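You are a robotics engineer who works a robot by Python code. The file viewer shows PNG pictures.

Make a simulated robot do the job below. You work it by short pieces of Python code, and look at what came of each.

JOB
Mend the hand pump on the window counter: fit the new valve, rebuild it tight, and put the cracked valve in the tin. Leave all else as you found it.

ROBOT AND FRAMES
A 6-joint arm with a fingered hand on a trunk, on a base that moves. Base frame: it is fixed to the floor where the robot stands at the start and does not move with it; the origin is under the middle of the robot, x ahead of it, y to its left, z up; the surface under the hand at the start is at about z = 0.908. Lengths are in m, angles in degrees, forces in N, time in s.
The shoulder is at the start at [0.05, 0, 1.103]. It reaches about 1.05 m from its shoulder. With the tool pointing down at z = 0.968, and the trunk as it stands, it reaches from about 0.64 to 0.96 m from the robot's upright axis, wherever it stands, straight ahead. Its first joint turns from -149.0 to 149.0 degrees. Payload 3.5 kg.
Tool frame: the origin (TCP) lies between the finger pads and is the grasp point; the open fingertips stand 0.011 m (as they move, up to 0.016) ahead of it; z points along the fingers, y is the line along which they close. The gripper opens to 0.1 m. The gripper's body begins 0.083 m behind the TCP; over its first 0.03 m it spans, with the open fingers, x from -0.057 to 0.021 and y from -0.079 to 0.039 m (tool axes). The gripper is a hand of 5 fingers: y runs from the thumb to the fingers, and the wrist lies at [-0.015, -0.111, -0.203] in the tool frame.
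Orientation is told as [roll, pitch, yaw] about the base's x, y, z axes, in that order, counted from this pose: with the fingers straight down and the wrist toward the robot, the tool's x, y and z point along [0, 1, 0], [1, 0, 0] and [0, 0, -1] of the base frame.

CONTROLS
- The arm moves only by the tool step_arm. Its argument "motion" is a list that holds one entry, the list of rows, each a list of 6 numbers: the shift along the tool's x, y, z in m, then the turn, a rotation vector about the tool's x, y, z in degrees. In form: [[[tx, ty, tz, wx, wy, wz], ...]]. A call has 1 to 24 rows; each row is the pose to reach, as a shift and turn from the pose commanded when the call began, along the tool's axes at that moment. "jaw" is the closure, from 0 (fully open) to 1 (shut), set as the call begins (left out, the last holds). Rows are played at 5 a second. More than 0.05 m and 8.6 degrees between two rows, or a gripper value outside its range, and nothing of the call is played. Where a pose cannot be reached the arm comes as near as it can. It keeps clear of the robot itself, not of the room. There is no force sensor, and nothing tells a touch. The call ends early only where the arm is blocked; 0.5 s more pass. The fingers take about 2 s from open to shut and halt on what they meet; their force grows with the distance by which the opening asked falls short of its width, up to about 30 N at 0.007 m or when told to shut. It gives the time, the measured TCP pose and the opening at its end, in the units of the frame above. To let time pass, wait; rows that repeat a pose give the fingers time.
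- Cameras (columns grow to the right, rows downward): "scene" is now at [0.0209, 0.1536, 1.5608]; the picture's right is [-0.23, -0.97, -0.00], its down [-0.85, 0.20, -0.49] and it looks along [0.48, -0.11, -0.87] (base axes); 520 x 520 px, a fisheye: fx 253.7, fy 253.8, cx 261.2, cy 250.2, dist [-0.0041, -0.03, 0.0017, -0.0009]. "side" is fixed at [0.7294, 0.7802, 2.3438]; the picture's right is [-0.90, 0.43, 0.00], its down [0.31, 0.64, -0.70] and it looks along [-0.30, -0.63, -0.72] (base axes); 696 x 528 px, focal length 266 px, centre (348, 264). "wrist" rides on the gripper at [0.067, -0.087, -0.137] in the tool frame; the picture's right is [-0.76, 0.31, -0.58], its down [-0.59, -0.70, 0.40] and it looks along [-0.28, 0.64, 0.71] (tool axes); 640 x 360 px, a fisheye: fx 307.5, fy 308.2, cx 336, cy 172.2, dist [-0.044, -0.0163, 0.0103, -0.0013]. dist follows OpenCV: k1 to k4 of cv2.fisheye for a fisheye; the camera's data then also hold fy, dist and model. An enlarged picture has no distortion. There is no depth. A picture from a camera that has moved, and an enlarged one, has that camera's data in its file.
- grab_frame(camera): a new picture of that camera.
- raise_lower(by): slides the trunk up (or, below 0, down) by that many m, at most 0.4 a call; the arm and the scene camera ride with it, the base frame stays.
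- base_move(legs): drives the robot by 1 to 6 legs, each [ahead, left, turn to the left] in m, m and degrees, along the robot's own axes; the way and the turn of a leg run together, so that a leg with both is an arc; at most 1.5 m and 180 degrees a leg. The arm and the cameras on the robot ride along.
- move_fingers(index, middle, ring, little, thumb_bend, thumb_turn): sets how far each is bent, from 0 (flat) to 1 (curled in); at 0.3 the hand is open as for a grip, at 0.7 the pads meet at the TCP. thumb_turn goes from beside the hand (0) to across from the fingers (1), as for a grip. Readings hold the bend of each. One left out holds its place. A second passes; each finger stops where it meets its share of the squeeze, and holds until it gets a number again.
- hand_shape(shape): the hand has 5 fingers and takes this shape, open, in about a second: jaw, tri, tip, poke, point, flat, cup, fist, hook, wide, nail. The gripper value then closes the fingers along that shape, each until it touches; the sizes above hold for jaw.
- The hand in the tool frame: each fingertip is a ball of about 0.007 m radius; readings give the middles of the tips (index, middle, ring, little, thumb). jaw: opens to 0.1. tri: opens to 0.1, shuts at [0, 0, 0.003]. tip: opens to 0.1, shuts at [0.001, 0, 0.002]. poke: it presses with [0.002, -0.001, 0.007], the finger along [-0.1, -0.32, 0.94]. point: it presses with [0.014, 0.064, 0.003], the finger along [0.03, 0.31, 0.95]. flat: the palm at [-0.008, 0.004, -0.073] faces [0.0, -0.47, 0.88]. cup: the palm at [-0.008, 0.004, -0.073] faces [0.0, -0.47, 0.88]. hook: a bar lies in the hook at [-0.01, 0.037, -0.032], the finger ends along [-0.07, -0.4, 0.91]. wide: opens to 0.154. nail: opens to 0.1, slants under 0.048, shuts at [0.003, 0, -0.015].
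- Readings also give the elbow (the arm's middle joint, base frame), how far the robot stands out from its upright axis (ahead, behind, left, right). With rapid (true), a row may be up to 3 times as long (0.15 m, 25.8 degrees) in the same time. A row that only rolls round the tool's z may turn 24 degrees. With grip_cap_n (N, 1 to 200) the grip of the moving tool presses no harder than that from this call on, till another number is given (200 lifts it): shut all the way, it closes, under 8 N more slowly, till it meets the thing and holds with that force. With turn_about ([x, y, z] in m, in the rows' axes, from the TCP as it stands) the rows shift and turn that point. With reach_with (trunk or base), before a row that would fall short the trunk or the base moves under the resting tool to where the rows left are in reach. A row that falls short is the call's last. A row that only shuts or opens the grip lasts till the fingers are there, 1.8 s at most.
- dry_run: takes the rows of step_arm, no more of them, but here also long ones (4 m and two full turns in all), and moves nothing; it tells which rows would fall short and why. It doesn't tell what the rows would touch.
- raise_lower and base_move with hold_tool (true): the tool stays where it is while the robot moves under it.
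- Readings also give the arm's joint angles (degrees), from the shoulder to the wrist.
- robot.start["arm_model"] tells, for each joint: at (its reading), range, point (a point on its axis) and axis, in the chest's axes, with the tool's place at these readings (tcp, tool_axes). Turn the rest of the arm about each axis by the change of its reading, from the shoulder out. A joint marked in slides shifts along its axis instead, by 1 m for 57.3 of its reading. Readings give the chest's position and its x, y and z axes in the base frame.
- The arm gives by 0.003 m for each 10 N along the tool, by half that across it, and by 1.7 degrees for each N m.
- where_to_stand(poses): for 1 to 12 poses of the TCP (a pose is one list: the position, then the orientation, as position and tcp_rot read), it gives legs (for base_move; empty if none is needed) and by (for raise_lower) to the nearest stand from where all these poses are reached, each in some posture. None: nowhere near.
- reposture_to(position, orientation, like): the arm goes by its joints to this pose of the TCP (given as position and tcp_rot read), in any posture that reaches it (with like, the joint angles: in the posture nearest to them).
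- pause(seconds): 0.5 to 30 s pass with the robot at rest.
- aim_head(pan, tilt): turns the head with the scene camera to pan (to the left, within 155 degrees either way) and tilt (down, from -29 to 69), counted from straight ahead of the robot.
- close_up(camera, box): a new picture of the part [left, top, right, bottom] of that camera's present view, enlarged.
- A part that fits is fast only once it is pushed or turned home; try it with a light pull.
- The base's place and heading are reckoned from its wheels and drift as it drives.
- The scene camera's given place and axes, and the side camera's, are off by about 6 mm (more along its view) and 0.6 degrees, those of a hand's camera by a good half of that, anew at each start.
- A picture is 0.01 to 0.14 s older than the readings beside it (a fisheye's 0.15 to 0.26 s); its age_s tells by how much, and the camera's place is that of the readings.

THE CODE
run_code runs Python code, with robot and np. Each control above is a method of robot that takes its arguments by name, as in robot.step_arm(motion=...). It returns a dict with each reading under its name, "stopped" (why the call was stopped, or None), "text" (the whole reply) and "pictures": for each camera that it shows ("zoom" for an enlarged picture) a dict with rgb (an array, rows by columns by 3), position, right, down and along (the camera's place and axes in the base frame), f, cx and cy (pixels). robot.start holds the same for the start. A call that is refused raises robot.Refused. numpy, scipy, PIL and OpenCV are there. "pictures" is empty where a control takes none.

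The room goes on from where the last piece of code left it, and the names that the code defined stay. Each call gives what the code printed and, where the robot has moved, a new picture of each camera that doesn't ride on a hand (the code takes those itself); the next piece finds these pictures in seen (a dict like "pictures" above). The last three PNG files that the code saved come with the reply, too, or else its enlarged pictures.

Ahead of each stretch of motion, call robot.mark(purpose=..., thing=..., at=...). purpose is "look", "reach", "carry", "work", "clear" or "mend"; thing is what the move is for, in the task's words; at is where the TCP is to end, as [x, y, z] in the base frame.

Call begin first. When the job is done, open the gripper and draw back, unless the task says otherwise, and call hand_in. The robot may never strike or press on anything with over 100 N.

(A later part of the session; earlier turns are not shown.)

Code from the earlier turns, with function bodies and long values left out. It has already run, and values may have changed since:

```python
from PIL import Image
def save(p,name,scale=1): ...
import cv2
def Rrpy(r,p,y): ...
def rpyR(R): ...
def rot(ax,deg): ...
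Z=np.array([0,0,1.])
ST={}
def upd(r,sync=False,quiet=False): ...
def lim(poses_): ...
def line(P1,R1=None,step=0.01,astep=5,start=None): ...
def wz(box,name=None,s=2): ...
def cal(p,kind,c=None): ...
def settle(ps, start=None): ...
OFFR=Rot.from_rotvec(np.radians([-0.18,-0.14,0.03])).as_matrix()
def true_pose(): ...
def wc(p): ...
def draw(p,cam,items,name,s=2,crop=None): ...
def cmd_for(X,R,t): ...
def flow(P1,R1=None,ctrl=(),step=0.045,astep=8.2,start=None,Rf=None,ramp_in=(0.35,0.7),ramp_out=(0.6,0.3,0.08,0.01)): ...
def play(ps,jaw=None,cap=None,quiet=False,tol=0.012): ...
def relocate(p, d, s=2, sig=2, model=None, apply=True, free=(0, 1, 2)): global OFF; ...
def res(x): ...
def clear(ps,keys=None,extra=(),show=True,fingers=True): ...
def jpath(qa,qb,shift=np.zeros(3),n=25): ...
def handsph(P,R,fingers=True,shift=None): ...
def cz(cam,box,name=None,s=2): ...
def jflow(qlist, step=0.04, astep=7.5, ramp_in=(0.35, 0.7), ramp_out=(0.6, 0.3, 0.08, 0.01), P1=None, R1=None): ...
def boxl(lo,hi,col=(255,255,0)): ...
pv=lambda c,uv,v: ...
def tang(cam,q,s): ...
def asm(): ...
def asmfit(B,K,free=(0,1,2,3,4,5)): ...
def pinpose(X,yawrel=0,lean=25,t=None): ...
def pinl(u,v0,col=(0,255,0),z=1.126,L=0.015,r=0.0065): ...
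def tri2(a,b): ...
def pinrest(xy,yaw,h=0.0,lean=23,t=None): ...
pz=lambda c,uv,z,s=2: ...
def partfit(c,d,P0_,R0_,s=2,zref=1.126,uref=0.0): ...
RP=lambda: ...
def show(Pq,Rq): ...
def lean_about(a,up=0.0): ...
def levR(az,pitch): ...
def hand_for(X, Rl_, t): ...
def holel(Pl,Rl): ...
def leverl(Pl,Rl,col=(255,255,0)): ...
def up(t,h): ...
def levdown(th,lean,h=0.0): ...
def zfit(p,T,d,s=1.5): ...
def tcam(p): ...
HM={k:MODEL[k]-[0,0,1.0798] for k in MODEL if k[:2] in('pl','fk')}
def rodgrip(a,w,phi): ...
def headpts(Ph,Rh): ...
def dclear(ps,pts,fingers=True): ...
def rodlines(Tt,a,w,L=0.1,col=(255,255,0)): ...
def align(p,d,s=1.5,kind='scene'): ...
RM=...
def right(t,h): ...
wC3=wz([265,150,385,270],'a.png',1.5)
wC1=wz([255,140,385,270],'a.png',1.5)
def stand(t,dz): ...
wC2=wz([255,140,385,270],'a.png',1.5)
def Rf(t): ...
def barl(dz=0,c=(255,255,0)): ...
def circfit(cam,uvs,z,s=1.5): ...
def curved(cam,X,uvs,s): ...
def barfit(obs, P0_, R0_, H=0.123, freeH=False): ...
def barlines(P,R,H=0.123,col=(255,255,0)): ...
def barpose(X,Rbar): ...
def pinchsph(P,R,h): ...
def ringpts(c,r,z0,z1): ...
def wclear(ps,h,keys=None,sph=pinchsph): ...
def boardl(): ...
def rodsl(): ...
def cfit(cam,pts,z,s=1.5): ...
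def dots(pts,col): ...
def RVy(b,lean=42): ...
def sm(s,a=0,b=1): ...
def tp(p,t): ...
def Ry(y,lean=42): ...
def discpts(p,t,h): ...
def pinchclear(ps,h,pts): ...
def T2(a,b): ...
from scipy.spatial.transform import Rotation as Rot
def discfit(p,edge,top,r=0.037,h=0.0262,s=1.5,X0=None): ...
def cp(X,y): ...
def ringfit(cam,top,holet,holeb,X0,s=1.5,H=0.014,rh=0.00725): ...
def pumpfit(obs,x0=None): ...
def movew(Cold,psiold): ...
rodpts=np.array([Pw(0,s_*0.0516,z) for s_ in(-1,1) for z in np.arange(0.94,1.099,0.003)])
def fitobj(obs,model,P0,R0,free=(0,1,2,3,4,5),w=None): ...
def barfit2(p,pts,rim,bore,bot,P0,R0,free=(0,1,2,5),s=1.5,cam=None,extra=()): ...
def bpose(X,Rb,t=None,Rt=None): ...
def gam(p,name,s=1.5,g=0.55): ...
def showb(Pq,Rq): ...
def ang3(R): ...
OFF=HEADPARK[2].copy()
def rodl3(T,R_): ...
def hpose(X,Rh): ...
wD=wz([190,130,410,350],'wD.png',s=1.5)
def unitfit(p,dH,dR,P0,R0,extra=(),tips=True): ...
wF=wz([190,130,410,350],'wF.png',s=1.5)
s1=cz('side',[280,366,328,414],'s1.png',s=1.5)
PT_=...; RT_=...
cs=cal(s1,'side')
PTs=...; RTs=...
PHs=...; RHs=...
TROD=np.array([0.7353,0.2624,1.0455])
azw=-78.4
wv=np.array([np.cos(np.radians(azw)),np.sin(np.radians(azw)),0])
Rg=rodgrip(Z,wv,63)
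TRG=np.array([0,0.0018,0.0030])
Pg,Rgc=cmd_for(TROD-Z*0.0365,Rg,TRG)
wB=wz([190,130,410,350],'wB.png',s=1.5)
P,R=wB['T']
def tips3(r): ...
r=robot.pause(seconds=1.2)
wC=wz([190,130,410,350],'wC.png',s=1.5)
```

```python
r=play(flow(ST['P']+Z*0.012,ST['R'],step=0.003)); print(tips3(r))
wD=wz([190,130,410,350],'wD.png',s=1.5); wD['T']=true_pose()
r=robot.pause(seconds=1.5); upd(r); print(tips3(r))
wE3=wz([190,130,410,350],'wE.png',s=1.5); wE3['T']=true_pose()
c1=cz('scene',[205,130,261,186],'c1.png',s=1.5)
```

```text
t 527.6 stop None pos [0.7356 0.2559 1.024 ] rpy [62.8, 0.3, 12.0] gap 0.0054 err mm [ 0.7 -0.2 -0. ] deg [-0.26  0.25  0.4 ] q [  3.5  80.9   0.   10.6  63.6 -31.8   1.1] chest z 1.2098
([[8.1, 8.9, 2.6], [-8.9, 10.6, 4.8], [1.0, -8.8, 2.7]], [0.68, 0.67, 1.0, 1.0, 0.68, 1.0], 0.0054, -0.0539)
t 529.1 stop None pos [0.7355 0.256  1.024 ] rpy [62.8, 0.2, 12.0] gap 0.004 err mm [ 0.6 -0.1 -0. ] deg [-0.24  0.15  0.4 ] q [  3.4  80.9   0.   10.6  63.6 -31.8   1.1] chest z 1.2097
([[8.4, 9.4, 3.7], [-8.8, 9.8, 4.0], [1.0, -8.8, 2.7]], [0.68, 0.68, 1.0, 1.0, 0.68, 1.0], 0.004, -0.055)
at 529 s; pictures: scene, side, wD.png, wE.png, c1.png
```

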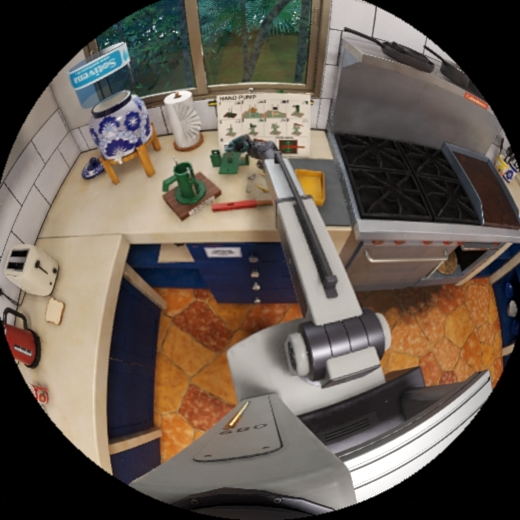

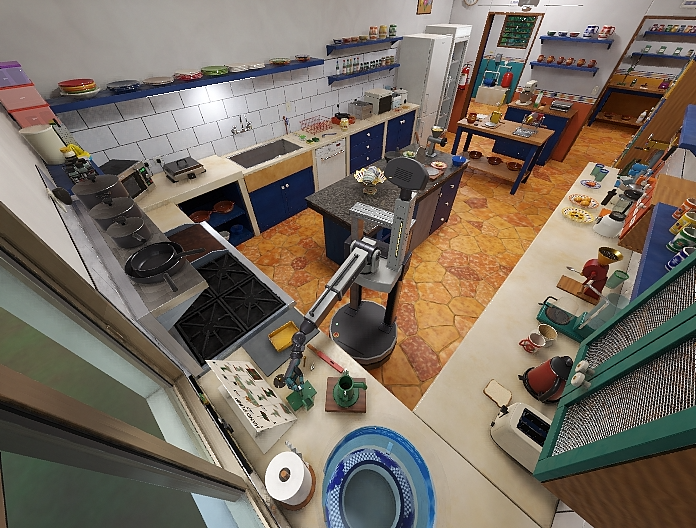

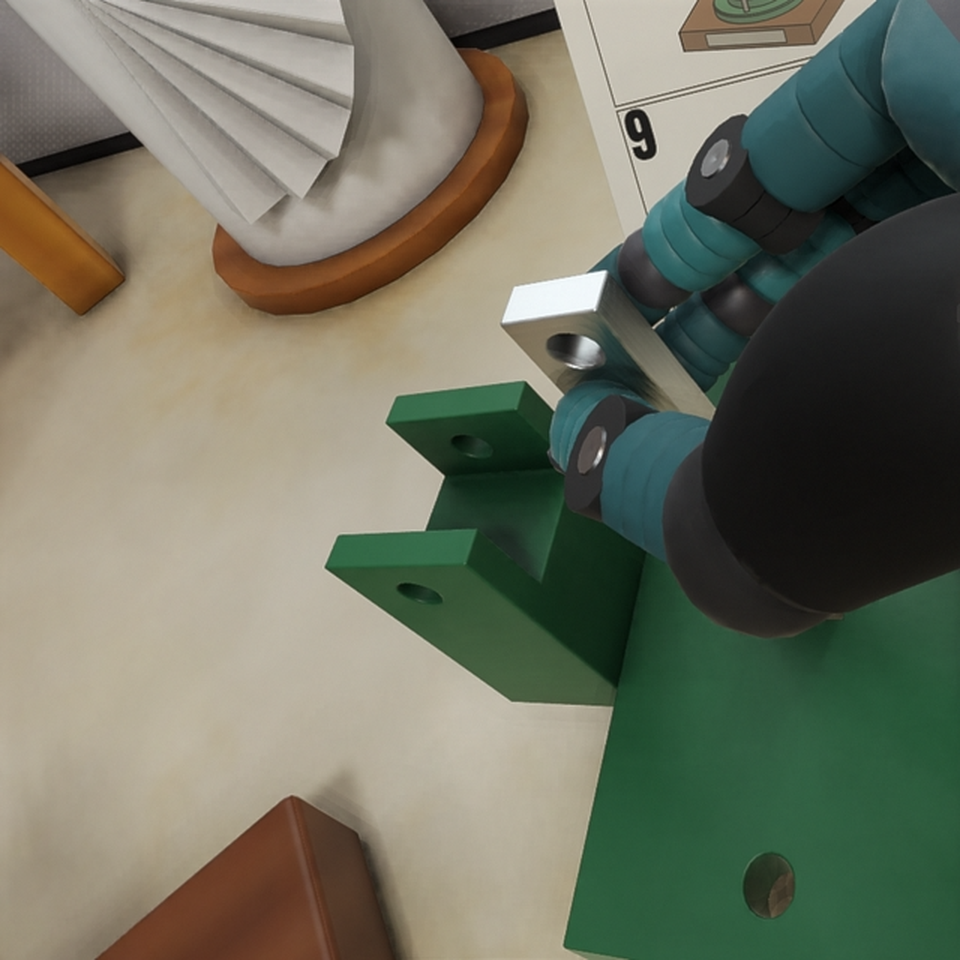

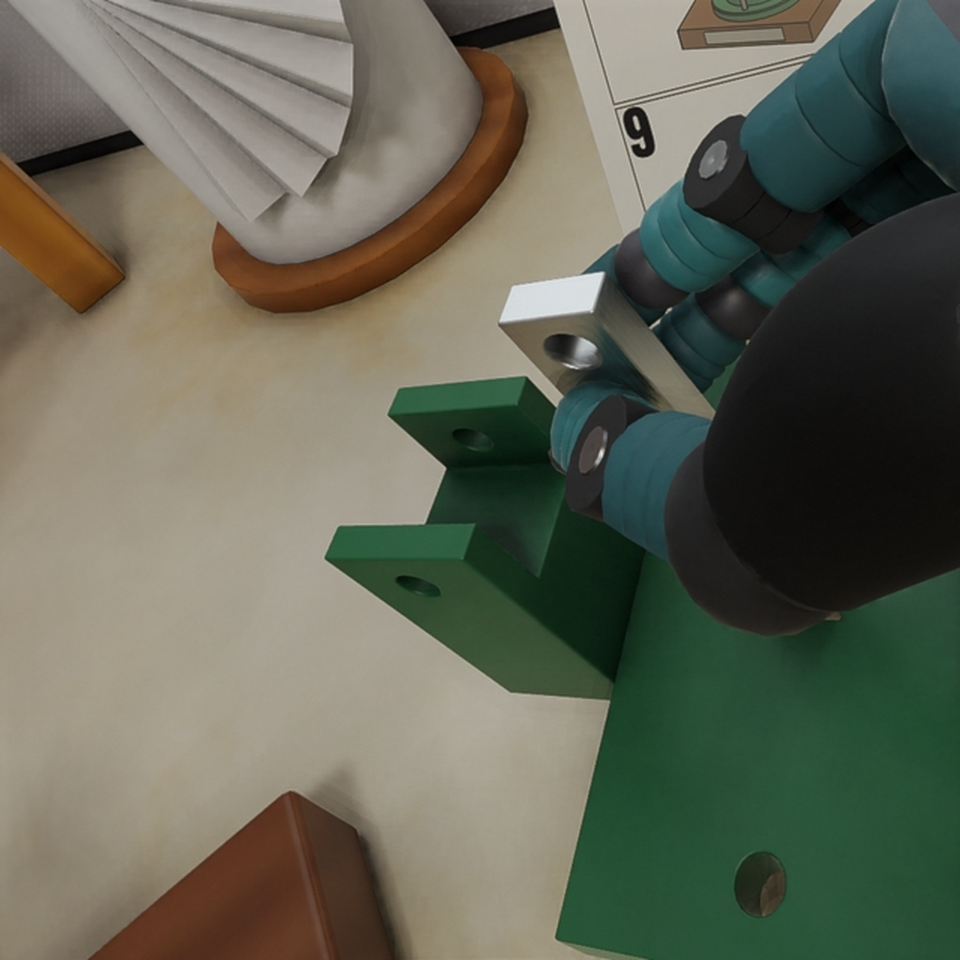

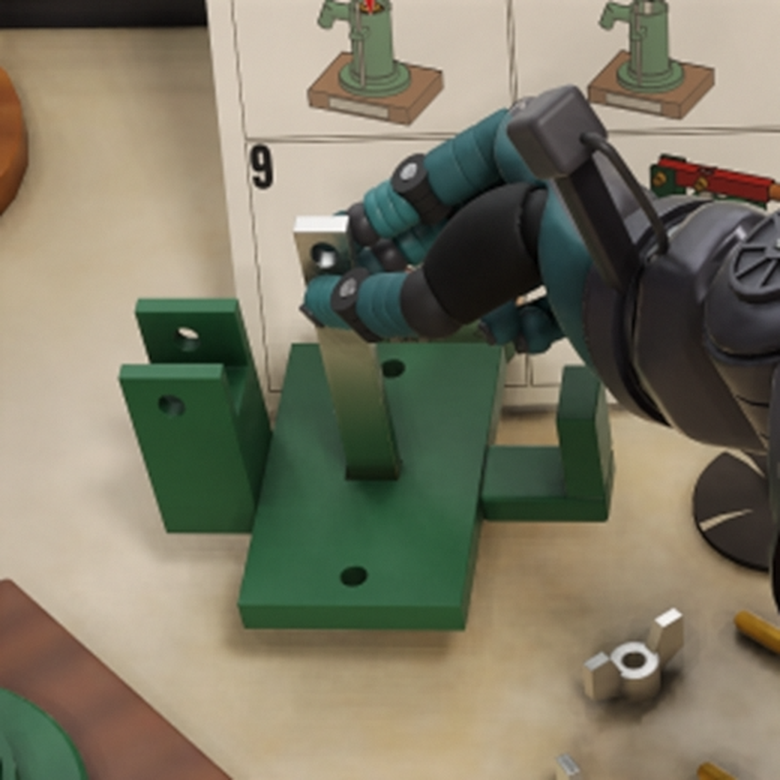

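```python
L_=[]
for k,v in list(globals().items()):
    if isinstance(v,dict) and 'tips' in v and 'tool' in v and 'rgb' in v:
        P,R=v['tool']; t=np.array(v['tips'])
        if np.hypot(P[0]-0.53,P[1]-0.338)<0.03 and P[2]>1.11 and t[0][1]-t[4][1]<0.06:
            print(k,np.round(P,3),np.round(rpyR(R),0),np.round(t[[0,1,4]]*1000,1).tolist()); L_.append(k)
ims=[cv2.putText(cv2.resize(np.asarray(globals()[k]['rgb']).astype(np.uint8),(380,380)),k,(5,25),0,0.9,(255,255,0),2) for k in L_]
while len(ims)%4: ims.append(np.zeros((380,380,3),np.uint8))
if ims: Image.fromarray(np.vstack([np.hstack(ims[i:i+4]) for i in range(0,len(ims),4)])).save('a.png')
```

```text
w [0.529 0.337 1.179] [ 0.  0. 62.] [[5.5, -3.0, -0.4], [-8.4, 8.0, 7.2], [1.0, -4.6, 3.5]]
w0 [0.528 0.336 1.12 ] [ 0.  0. 62.] [[7.9, 18.0, 3.5], [-8.7, 17.3, 3.9], [-0.3, -17.1, 2.6]]
w1 [0.528 0.336 1.12 ] [-0.  0. 62.] [[12.2, 2.1, -0.3], [-9.6, 9.2, 4.2], [0.6, -5.9, 0.9]]
w2 [0.531 0.33  1.192] [ 0.  0. 62.] [[1.9, 12.7, 1.7], [-9.9, -11.9, -32.5], [7.3, -0.1, 0.5]]
c4 [0.551 0.324 1.19 ] [-37.  -5.  69.] [[-0.2, 22.5, 4.2], [-9.3, 3.5, -0.8], [7.1, -9.5, 1.2]]
q [0.529 0.337 1.179] [ 0.  0. 62.] [[5.5, -3.0, -0.4], [-8.4, 8.0, 7.2], [1.0, -4.6, 3.5]]
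L1 [0.552 0.324 1.129] [ 0. -0. 62.] [[6.1, 17.6, 4.4], [-11.3, 17.5, 4.4], [0.2, -15.5, 3.6]]
L2 [0.554 0.324 1.168] [ 0.  0. 62.] [[4.9, 17.4, 3.7], [-11.3, 17.5, 4.4], [0.5, -15.7, 1.9]]
L3 [0.553 0.324 1.183] [-0.  0. 62.] [[8.8, 18.0, 4.0], [-12.4, 16.2, 2.9], [1.1, -14.4, 1.8]]
L4 [0.551 0.324 1.19 ] [-37.  -5.  69.] [[-0.2, 22.5, 4.2], [-9.3, 3.5, -0.8], [7.1, -9.5, 1.2]]
L5 [0.551 0.324 1.19 ] [-37.  -5.  69.] [[-0.2, 22.5, 4.2], [-9.3, 3.5, -0.8], [7.1, -9.5, 1.2]]
c5 [0.551 0.324 1.19 ] [-37.  -5.  69.] [[-0.2, 22.5, 4.2], [-9.3, 3.5, -0.8], [7.1, -9.5, 1.2]]
L4b [0.551 0.324 1.19 ] [-37.  -5.  69.] [[-0.2, 22.5, 4.2], [-9.3, 3.5, -0.8], [7.1, -9.5, 1.2]]
c4b [0.551 0.324 1.19 ] [-37.  -5.  69.] [[-0.2, 22.5, 4.2], [-9.3, 3.5, -0.8], [7.1, -9.5, 1.2]]
w3 [0.53  0.327 1.244] [ 0. -0. 62.] [[3.8, 1.5, -1.9], [-9.9, -11.9, -32.5], [17.2, 18.9, -12.8]]
w4 [0.53  0.327 1.244] [ 0. -0. 62.] [[3.8, 1.5, -1.9], [-9.9, -11.9, -32.5], [17.2, 18.9, -12.8]]
wC1 [0.529 0.34  1.192] [63.  0.  2.] [[7.4, 10.1, 2.6], [-9.8, 10.5, 3.6], [-2.3, -6.7, 1.6]]
wC3 [0.53  0.333 1.203] [70.  0.  3.] [[10.8, 9.2, 3.2], [-10.2, 9.7, 4.0], [-1.8, -7.6, 1.9]]
cw1 [0.529 0.34  1.192] [63.  0.  2.] [[7.4, 10.1, 2.6], [-9.8, 10.5, 3.6], [-2.3, -6.7, 1.6]]
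at 529 s; pictures: a.png
```

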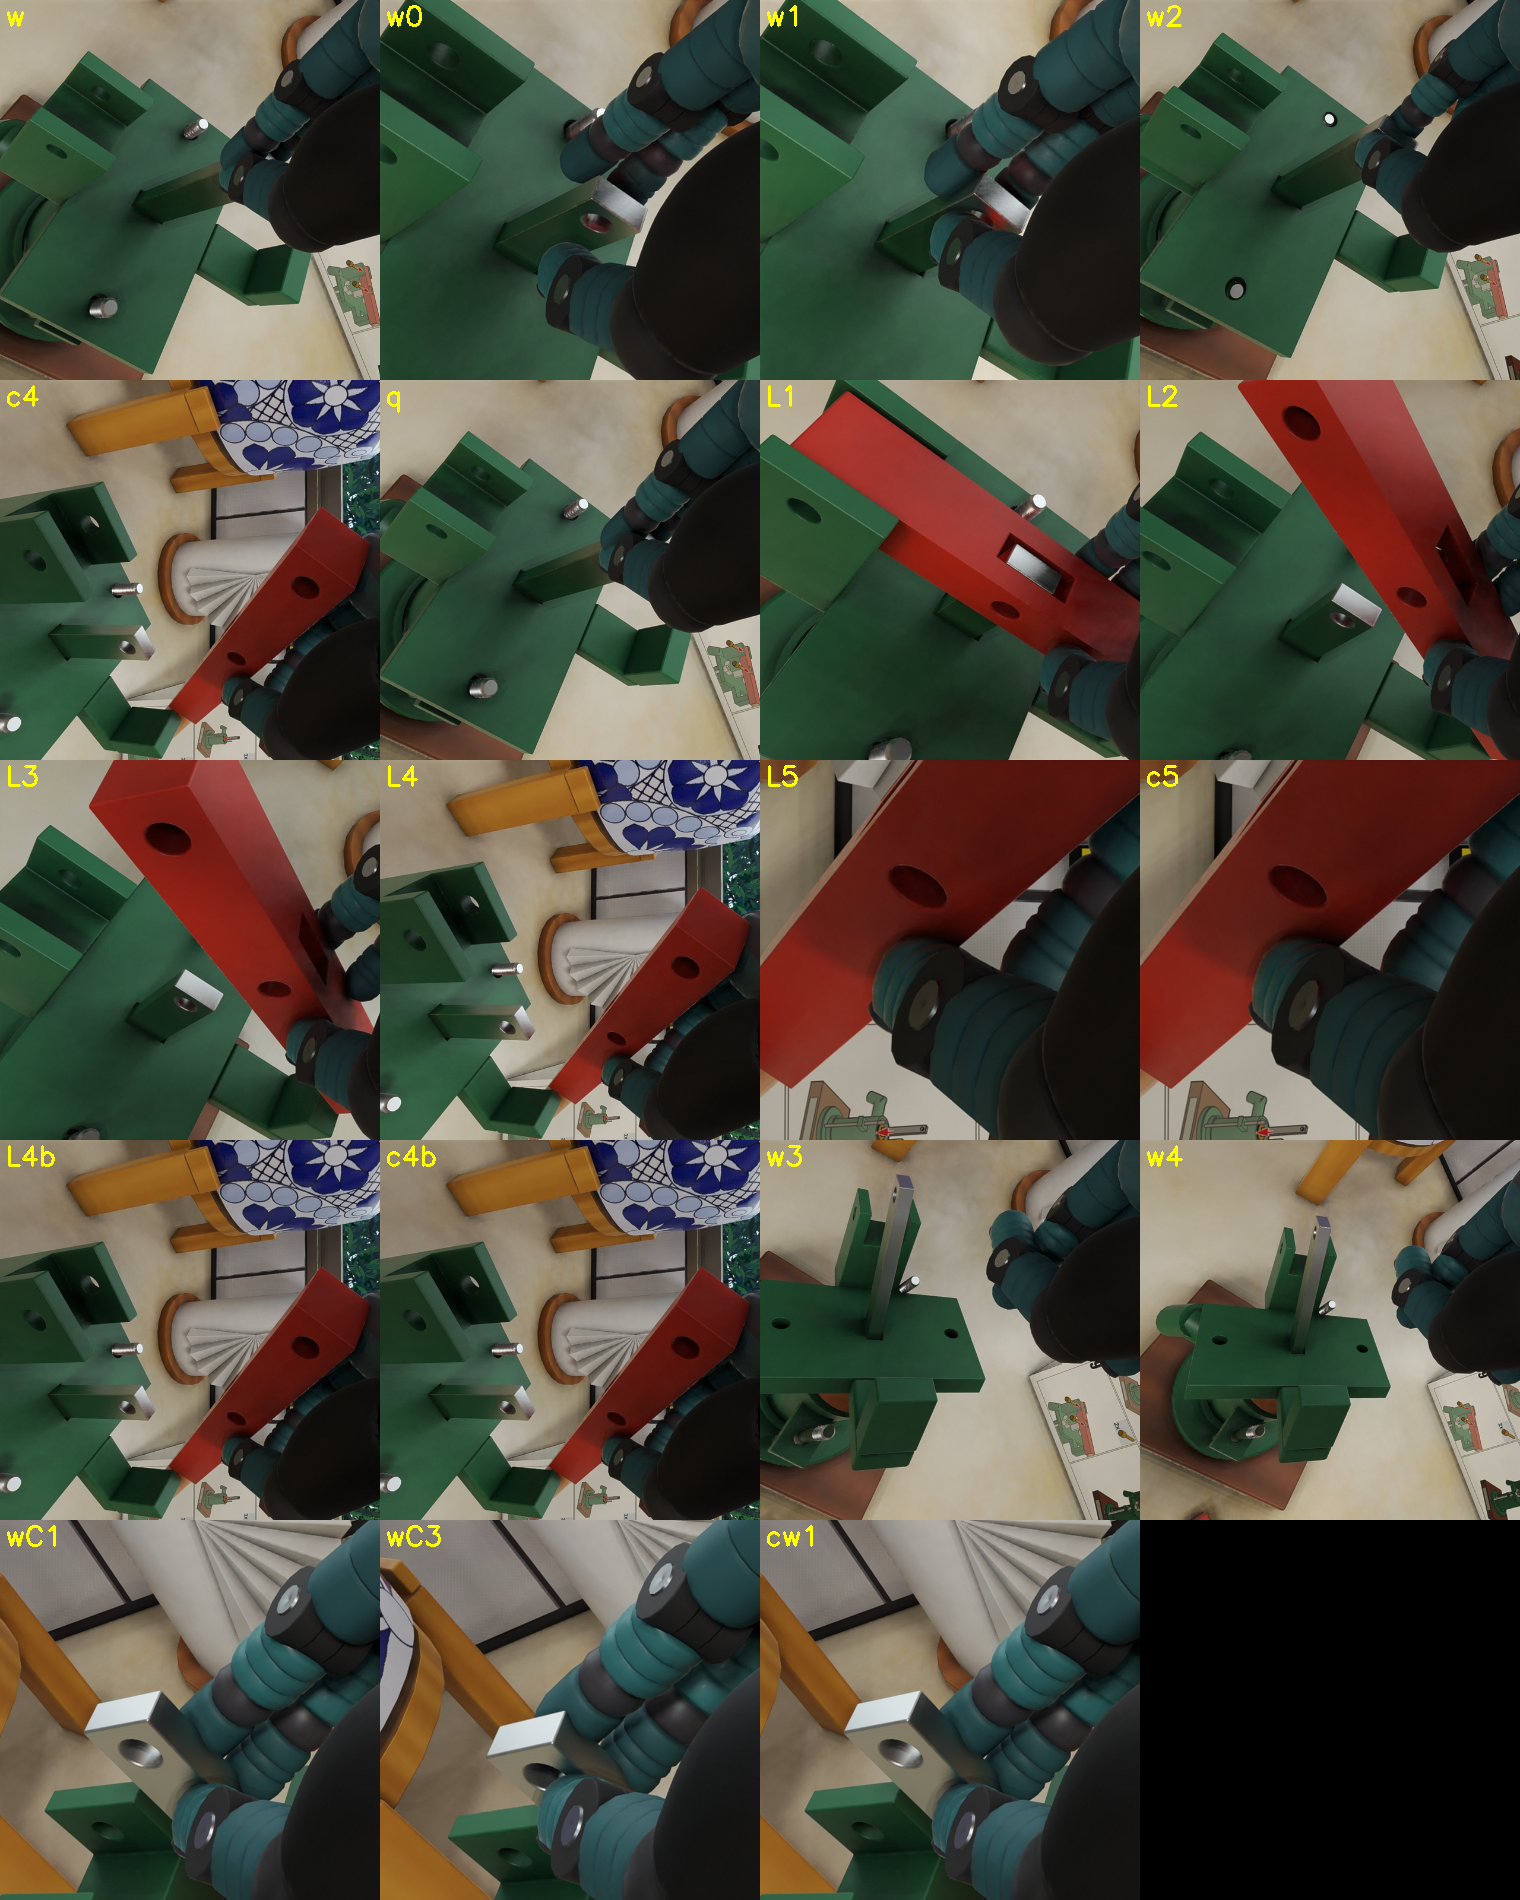

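```python
r=play([(ST['P'],ST['R'])],jaw=0.7); print(tips3(r))
wF=wz([190,130,410,350],'wF.png',s=1.5); wF['T']=true_pose()
s1=cz('side',[280,366,328,414],'s1.png',s=1.5)
```

```text
t 530.8 stop None pos [0.734  0.2567 1.0222] rpy [62.8, 0.3, 12.0] gap 0.0328 err mm [-0.9  0.6 -1.8] deg [-0.26  0.25  0.4 ] q [  3.3  80.7   0.   10.7  63.8 -31.6   0.9] chest z 1.2097
([[9.5, 22.1, 3.7], [-8.5, 22.5, 3.8], [-0.2, -23.1, 1.6]], [0.58, 0.58, 0.94, 0.98, 0.57, 1.0], 0.0328, -0.0416)
at 531 s; pictures: scene, side, wF.png, s1.png
```

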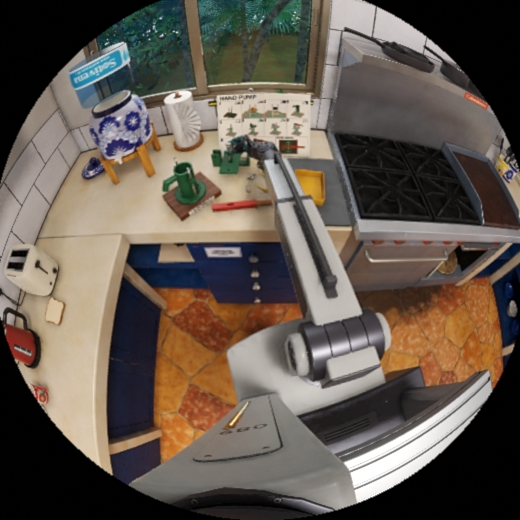

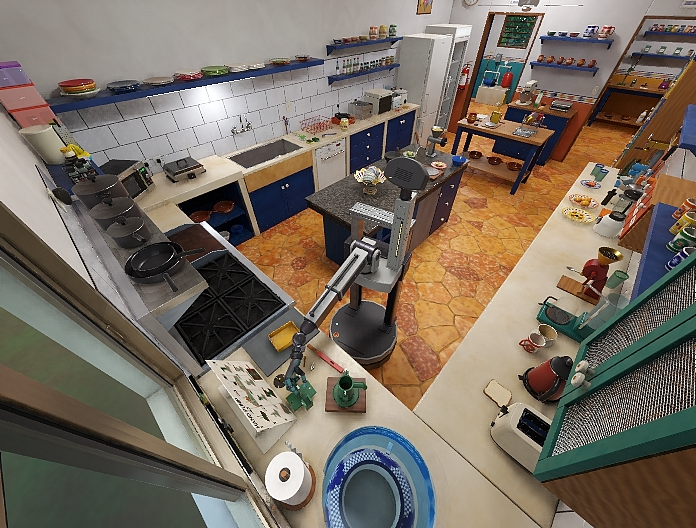

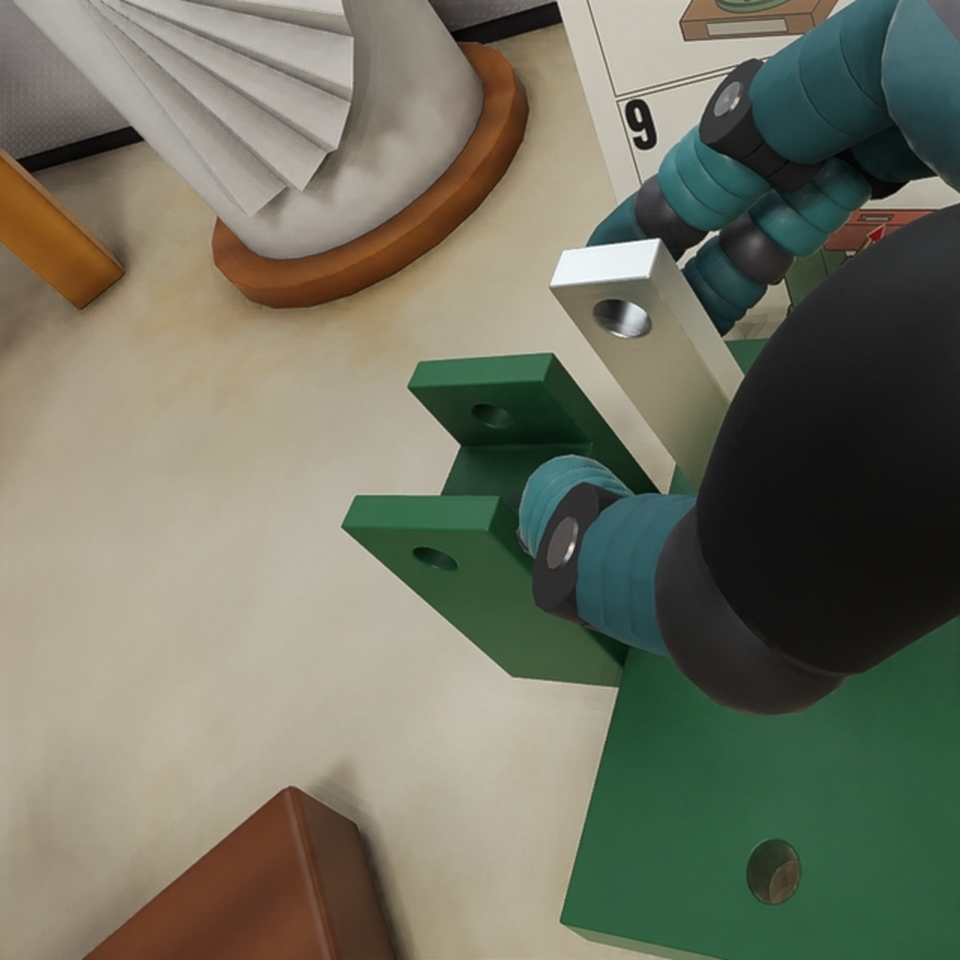

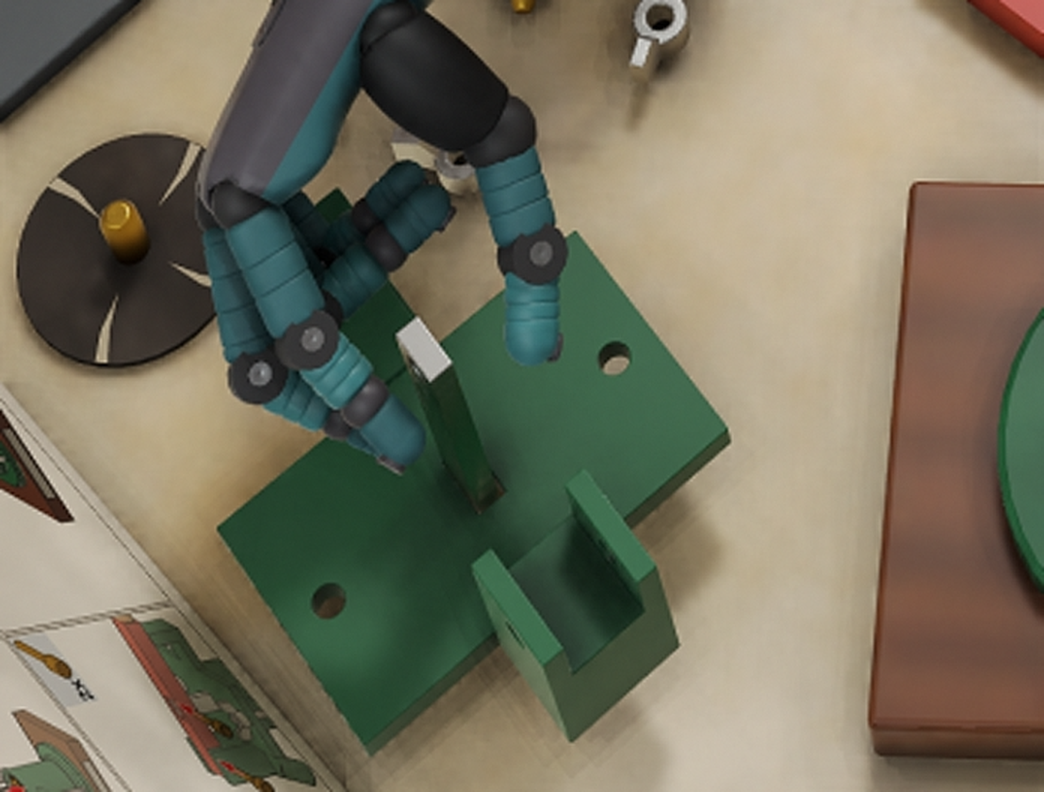

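```python
import inspect
dR={'pn':(551,288),'hn':(651,278),'hf':(661,239),'pf':(565,251),'holen':(622,318)}
dH={'fk_pn':(341,526),'fk_pni':(357,495),'fk_hn':(487,531),'fk_hni':(500,495),'fk_pfi':(407,387),'fk_pf':(418,363),'fk_hf':(553,353),'fk_hfi':(543,381),'pl_pn':(560,921),'hole_n':(774,871)}
R0=Rot.from_euler('z',-74,degrees=True).as_matrix()
PH,RH,PT=unitfit(wF,dH,dR,np.array([0.743,0.259,0.9416]),R0)
print(ST['P'],rpyR(ST['R']),OFF,OFFR)
print(tips3(ST['r']))
print(TROD,TRG,wv)
save(wF,'a.png',1.5)
p=cz('side',[250,340,370,460],'b.png',1.5)
p2=robot.grab_frame(camera='scene')['pictures']['scene']; save(p2,'c.png',2)
```

```text
rms 0.9 max 1.8
rms 1.22 max 2.2
head [0.7391 0.2558 0.9435] (np.float64(-74.03), array([-0.33, -0.8 ])) cup bottom [0.7393 0.2564 0.9041] rod top [0.7411 0.2564 1.0446] [-0.0011  0.003   0.101 ]
  tip 0 [-10.6  16.6 -15.7]
  tip 1 [ -2.3  16.2 -31.6]
  tip 4 [ -7.7 -29.  -23. ]
[0.7349 0.2561 1.024 ] [-117.9262  -14.217    19.017 ] [-0.0008  0.0033 -0.0016] [[ 1.     -0.0005 -0.0024]
 [ 0.0005  1.      0.0031]
 [ 0.0024 -0.0031  1.    ]]
([[9.5, 22.1, 3.7], [-8.5, 22.5, 3.8], [-0.2, -23.1, 1.6]], [0.58, 0.58, 0.94, 0.98, 0.57, 1.0], 0.0328, -0.0416)
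[0.7353 0.2624 1.0455] [0.     0.0018 0.003 ] [ 0.2011 -0.9796  0.    ]
at 531 s; pictures: a.png, b.png, c.png
```

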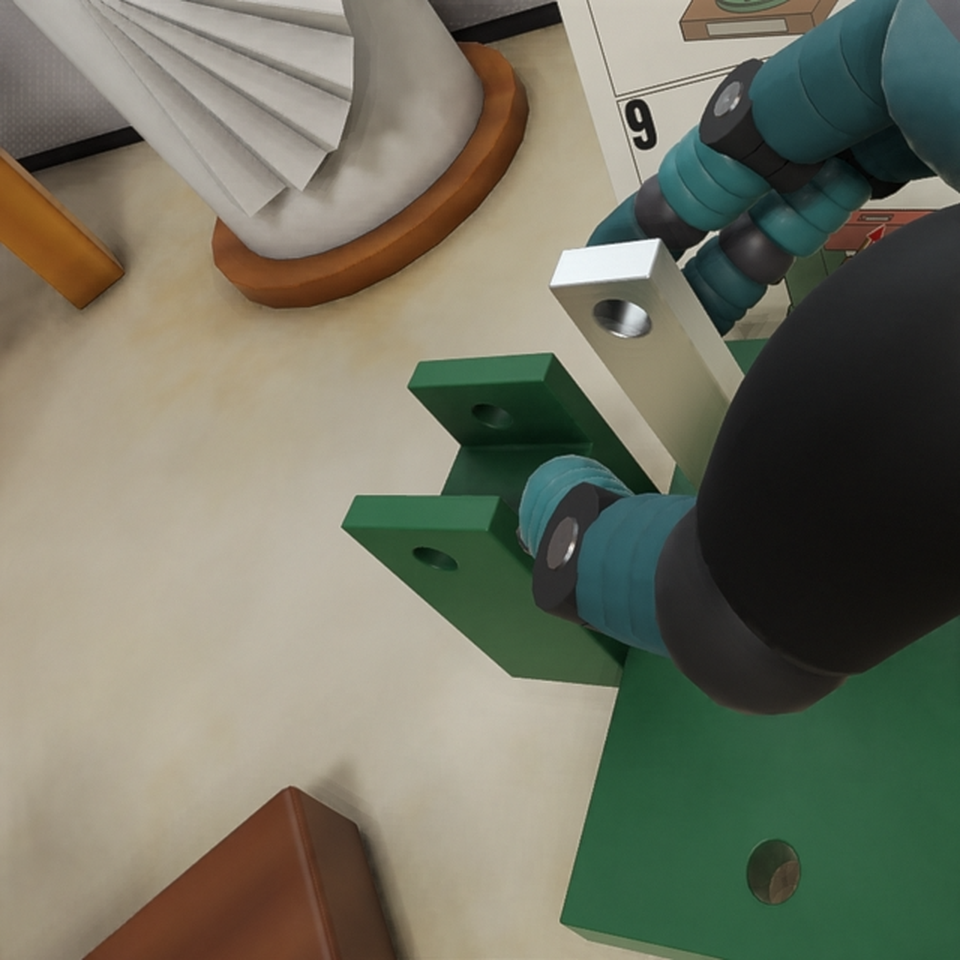

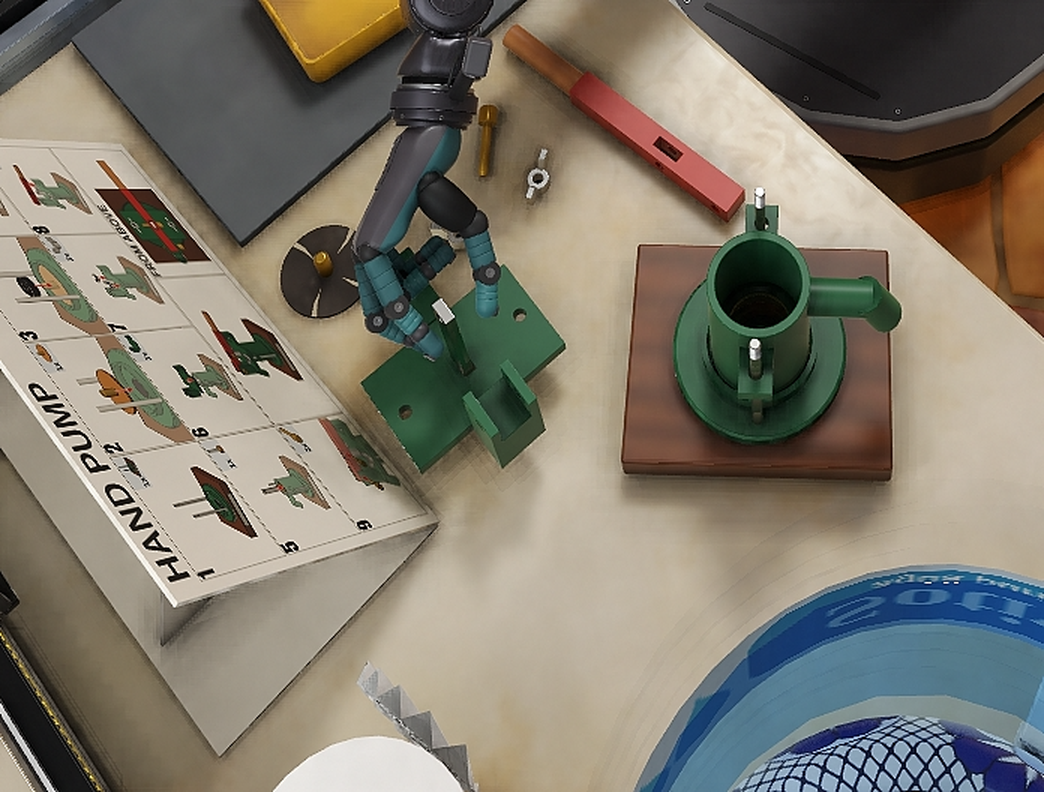

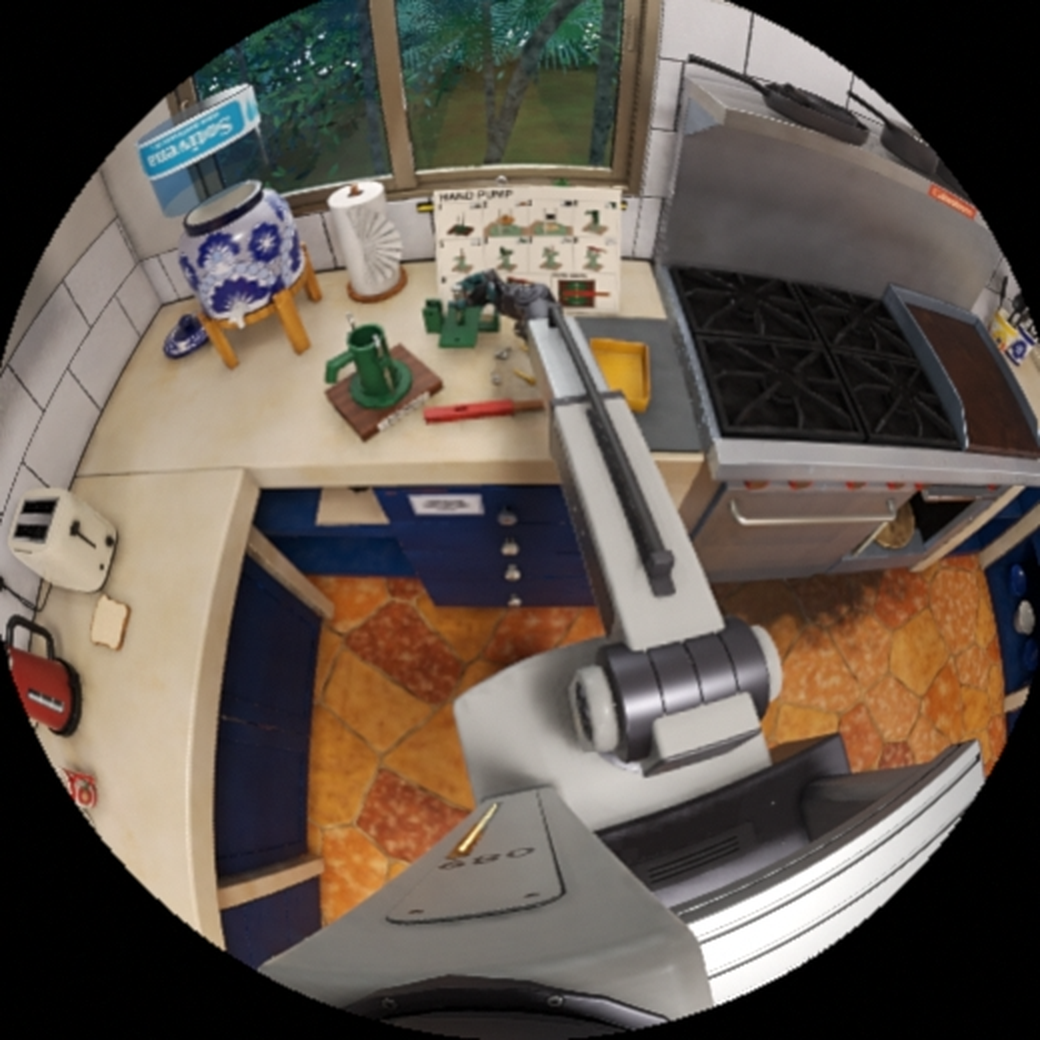

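```python
sd={'hn':(418,317),'hf':(395,333),'pf':(429,380),'pn':(452,364)}
cs=cal(s1,'side')
P1,R1=fitobj([(wc(wF),dR,1.5),(cs,sd,1.5)],RM,PT,R0,free=(0,1,2,5)); print(P1,ang3(R1))
P2,R2=fitobj([(wc(wF),dH,1.5)],HM,np.array([0.739,0.256,0.9416]),R0,free=(0,1,5)); print(P2,ang3(R2))
P3,R3=fitobj([(wc(wF),dR,1.5)],RM,np.array([0.739,0.256,1.0455]),R0,free=(0,1,5)); print(P3,ang3(R3))
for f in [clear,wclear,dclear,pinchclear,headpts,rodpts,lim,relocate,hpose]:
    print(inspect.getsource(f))
```

```text
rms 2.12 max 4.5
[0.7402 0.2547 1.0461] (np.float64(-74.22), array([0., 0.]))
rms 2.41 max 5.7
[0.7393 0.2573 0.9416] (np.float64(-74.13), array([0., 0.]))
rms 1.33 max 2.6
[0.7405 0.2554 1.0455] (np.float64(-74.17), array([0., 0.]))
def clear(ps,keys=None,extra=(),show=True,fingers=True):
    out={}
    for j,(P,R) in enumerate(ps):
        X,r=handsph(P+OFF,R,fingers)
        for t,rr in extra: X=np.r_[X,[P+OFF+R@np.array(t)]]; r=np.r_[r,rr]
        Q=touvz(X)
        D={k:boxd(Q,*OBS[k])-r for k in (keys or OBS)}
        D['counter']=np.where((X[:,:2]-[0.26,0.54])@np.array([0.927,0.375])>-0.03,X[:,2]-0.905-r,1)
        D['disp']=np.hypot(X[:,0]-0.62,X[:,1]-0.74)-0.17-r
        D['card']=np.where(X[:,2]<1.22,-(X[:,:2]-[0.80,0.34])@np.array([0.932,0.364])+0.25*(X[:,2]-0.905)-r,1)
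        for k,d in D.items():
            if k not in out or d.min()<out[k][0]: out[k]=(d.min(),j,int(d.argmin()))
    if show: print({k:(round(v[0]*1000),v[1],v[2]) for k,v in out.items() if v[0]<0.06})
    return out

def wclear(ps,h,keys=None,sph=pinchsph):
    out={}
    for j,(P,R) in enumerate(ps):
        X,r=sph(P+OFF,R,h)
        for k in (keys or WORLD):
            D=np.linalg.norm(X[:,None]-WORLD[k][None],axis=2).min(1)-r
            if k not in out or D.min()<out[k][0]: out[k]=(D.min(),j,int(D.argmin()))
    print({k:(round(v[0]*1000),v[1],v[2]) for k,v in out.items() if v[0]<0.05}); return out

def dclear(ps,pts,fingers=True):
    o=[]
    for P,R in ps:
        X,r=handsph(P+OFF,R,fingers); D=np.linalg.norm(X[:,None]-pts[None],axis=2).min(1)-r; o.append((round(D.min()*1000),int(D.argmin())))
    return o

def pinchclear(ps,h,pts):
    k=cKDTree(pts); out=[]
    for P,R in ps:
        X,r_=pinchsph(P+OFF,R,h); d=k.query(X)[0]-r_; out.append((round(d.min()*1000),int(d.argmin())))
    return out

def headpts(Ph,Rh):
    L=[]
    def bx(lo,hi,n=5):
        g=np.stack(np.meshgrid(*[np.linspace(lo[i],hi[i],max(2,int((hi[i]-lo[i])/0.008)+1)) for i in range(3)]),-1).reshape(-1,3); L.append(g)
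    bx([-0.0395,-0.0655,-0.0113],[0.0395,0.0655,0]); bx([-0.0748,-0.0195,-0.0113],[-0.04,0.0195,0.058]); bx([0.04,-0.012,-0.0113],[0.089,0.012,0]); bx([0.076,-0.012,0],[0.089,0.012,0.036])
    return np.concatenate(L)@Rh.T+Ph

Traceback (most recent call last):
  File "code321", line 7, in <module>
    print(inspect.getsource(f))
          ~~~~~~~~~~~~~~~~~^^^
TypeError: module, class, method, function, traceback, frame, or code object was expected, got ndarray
at 531 s; pictures: none, as the robot has not moved
```

```python
TROD=np.array([0.7402,0.2557,1.0455]); az=np.radians(-74.2); wv=np.array([np.cos(az),np.sin(az),0])
RHu=Rot.from_euler('z',az).as_matrix(); PHu=np.array([0.7398,0.2562,0.9416])
HPTS=headpts(PHu,RHu)
TRG=np.array([0,0.0015,0.003])
for d in (0.02,0.03,0.038):
    Rg=rodgrip(Z,wv,63); g=cmd_for(TROD-Z*d,Rg,TRG)
    print(d,g[0],lim([g]),dclear([g],HPTS))
print(tips3(ST['r']), ST['r']['fingertips'])
```

```text
0.02 [0.7403 0.2494 1.0285] ([], array([  5.1,  81.2,   0. ,  11.3,  66. , -36.8,  -2.7]), array([  5.1,  81.2,   0. ,  11.3,  66. , -36.8,  -2.7])) [(21, 12)]
0.03 [0.7403 0.2494 1.0185] ([], array([  5.1,  80.4,   0. ,  11.3,  67.1, -36.5,  -4. ]), array([  5.1,  80.4,   0. ,  11.3,  67.1, -36.5,  -4. ])) [(11, 12)]
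0.038 [0.7403 0.2494 1.0105] ([], array([  5.1,  79.7,   0. ,  11.4,  67.9, -36.2,  -5. ]), array([  5.1,  79.7,   0. ,  11.4,  67.9, -36.2,  -5. ])) [(4, 12)]
([[9.5, 22.1, 3.7], [-8.5, 22.5, 3.8], [-0.2, -23.1, 1.6]], [0.58, 0.58, 0.94, 0.98, 0.57, 1.0], 0.0328, -0.0416) [[0.0095, 0.0221, 0.0037], [-0.0085, 0.0225, 0.0038], [-0.0229, -0.0168, -0.0416], [-0.0333, -0.0164, -0.0519], [-0.0002, -0.0231, 0.0016]]
at 531 s; pictures: none, as the robot has not moved
```

```python
Rg=rodgrip(Z,wv,63); g=cmd_for(TROD-Z*0.036,Rg,TRG)
robot.mark(purpose='reach',thing='piston with the head on it',at=[float(x) for x in g[0]])
r=play(settle(line(g[0],g[1],step=0.008)))
r=play([g]*2,jaw=1.0,cap=21); print(tips3(r))
r=play([g]*3); print(tips3(r))
wG=wz([190,110,410,330],'a.png',1.5); wG['T']=true_pose()
```

```text
t 531.9 stop None pos [0.7398 0.2518 1.0116] rpy [63.0, 0.1, 15.9] gap 0.0328 err mm [-0.5  2.4 -0.9] deg [-168.37  -59.62  -22.16] q [  5.   79.8   0.   11.4  67.6 -36.3  -4.7] chest z 1.2097
t 534.7 stop None pos [0.7398 0.2521 1.0111] rpy [62.9, 0.2, 15.8] gap 0.0064 err mm [-0.5  2.7 -1.4] deg [168.37  59.48  21.99] q [  5.   79.9   0.   11.4  67.5 -36.2  -4.5] chest z 1.2096
([[8.0, 9.8, 3.2], [-5.2, 9.8, 4.2], [0.3, -7.5, 2.2]], [0.69, 0.68, 1.0, 1.0, 0.7, 1.0], 0.0064, -0.0522)
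t 535.5 stop None pos [0.7398 0.2506 1.0108] rpy [63.0, 0.0, 15.8] gap 0.0063 err mm [-0.5  1.2 -1.7] deg [168.42  59.48  22.32] q [  5.   79.9   0.   11.4  67.6 -36.2  -4.6] chest z 1.2097
([[8.0, 9.8, 3.2], [-8.5, 9.7, 4.6], [-1.0, -7.1, 2.6]], [0.69, 0.68, 1.0, 1.0, 0.7, 1.0], 0.0063, -0.0542)
at 536 s; pictures: scene, side, a.png
```

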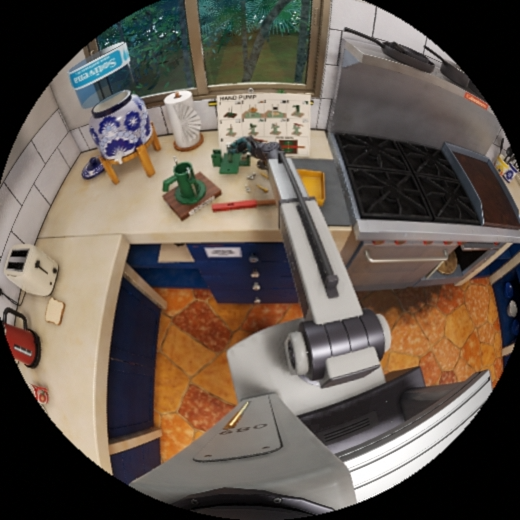

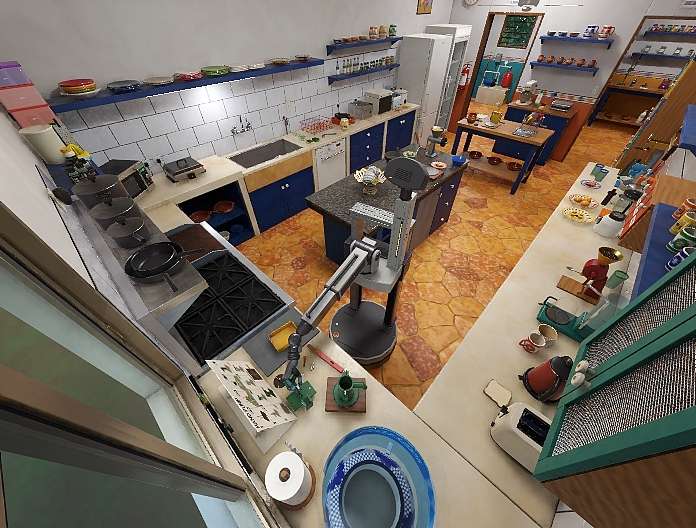

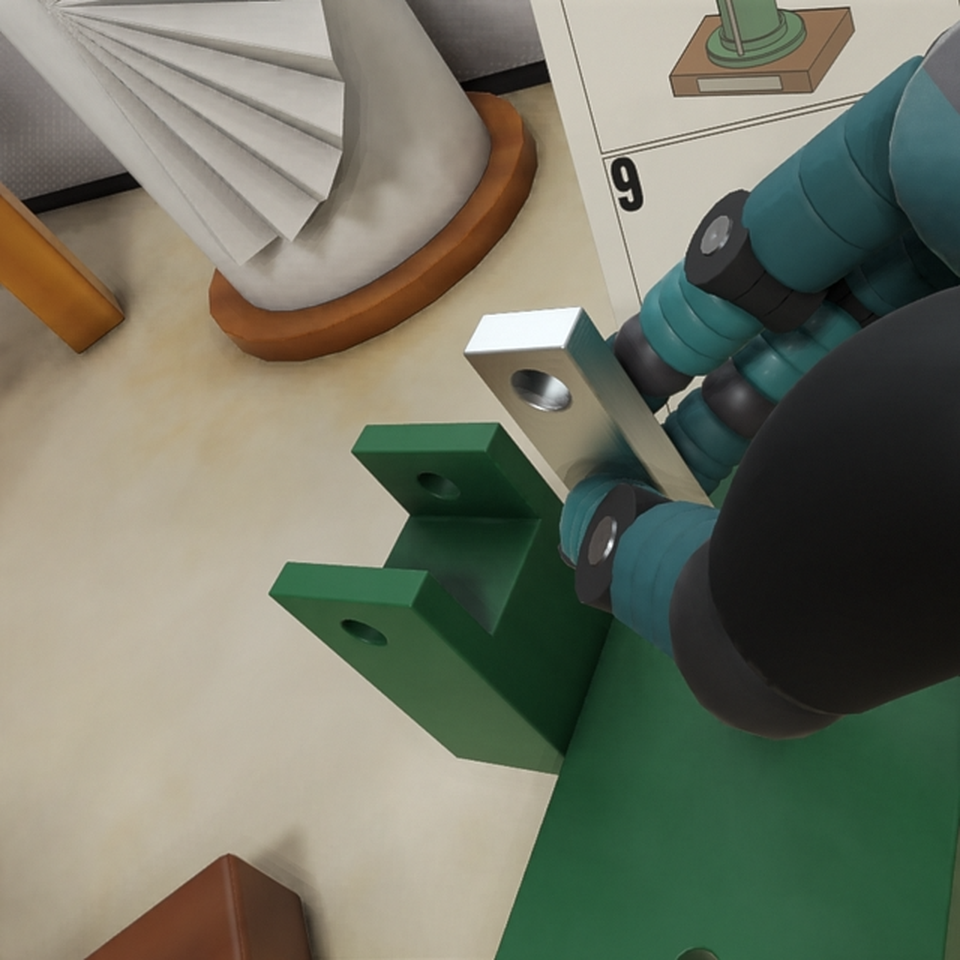

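```python
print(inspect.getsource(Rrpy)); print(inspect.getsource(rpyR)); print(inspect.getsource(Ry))
import types,dis
mine={'R0','P1','R1','P2','R2','P3','R3','PH','RH','PT','p','p2','g','d','sd','cs','dR','dH','az','f','r','PHu','RHu'}
def gl(co):
    s={i.argval for i in dis.get_instructions(co) if i.opname in('LOAD_GLOBAL','LOAD_NAME')}
    for c_ in co.co_consts:
        if isinstance(c_,types.CodeType): s|=gl(c_)
    return s
for k_,v_ in list(globals().items()):
    if isinstance(v_,types.FunctionType) and v_.__globals__ is globals():
        u_=gl(v_.__code__)&mine
        if u_: print(k_,u_)
```

```text
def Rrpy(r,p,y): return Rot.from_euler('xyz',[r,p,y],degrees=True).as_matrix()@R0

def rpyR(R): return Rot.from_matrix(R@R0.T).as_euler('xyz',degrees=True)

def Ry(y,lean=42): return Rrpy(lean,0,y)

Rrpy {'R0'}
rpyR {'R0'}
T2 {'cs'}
at 536 s; pictures: none, as the robot has not moved
```

```python
R0=np.array([[0,1,0],[1,0,0],[0,0,-1.]]).T
upd(ST['r'])
robot.mark(purpose='carry',thing='piston with the head on it',at=[float(x) for x in ST['P']+Z*0.016])
gL=(ST['P']+Z*0.016,ST['R'])
r=play([(ST['P']+Z*h,ST['R']) for h in (0.002,0.006,0.011,0.015,0.016,0.016)]); print(tips3(r))
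wH1=wz([190,110,410,330]); wH1['T']=true_pose()
r=play([gL]*4); print(tips3(r))
wH2=wz([190,110,410,330]); wH2['T']=true_pose()
save(wH1,'a.png',1.5); save(wH2,'b.png',1.5)
```

```text
t 535.5 stop None pos [0.7398 0.2506 1.0108] rpy [63.0, 0.0, 15.8] gap 0.0063 err mm [-0.5  1.2 -1.7] deg [ 0. -0. -0.] q [  5.   79.9   0.   11.4  67.6 -36.2  -4.6] chest z 1.2097
t 537.0 stop None pos [0.741  0.2533 1.0243] rpy [62.9, 0.1, 15.8] gap 0.0055 err mm [ 0.7  3.9 -4.2] deg [-0.12  0.07  0.  ] q [  4.9  81.1   0.   11.3  66.  -36.7  -2.7] chest z 1.2092
([[8.0, 9.8, 3.2], [-12.2, 9.8, 3.7], [-2.5, -7.3, 2.4]], [0.69, 0.67, 1.0, 1.0, 0.7, 1.0], 0.0055, -0.0542)
t 538.2 stop None pos [0.741  0.253  1.0241] rpy [62.9, 0.1, 15.8] gap 0.0011 err mm [ 0.7  3.6 -4.4] deg [-0.12  0.07  0.  ] q [  4.9  81.    0.   11.3  66.  -36.7  -2.7] chest z 1.2092
([[8.3, 8.6, 3.3], [-8.6, 9.1, 3.8], [-2.2, -7.5, 3.1]], [0.69, 0.68, 1.0, 1.0, 0.7, 1.0], 0.0011, -0.0542)
at 538 s; pictures: scene, side, a.png, b.png
```

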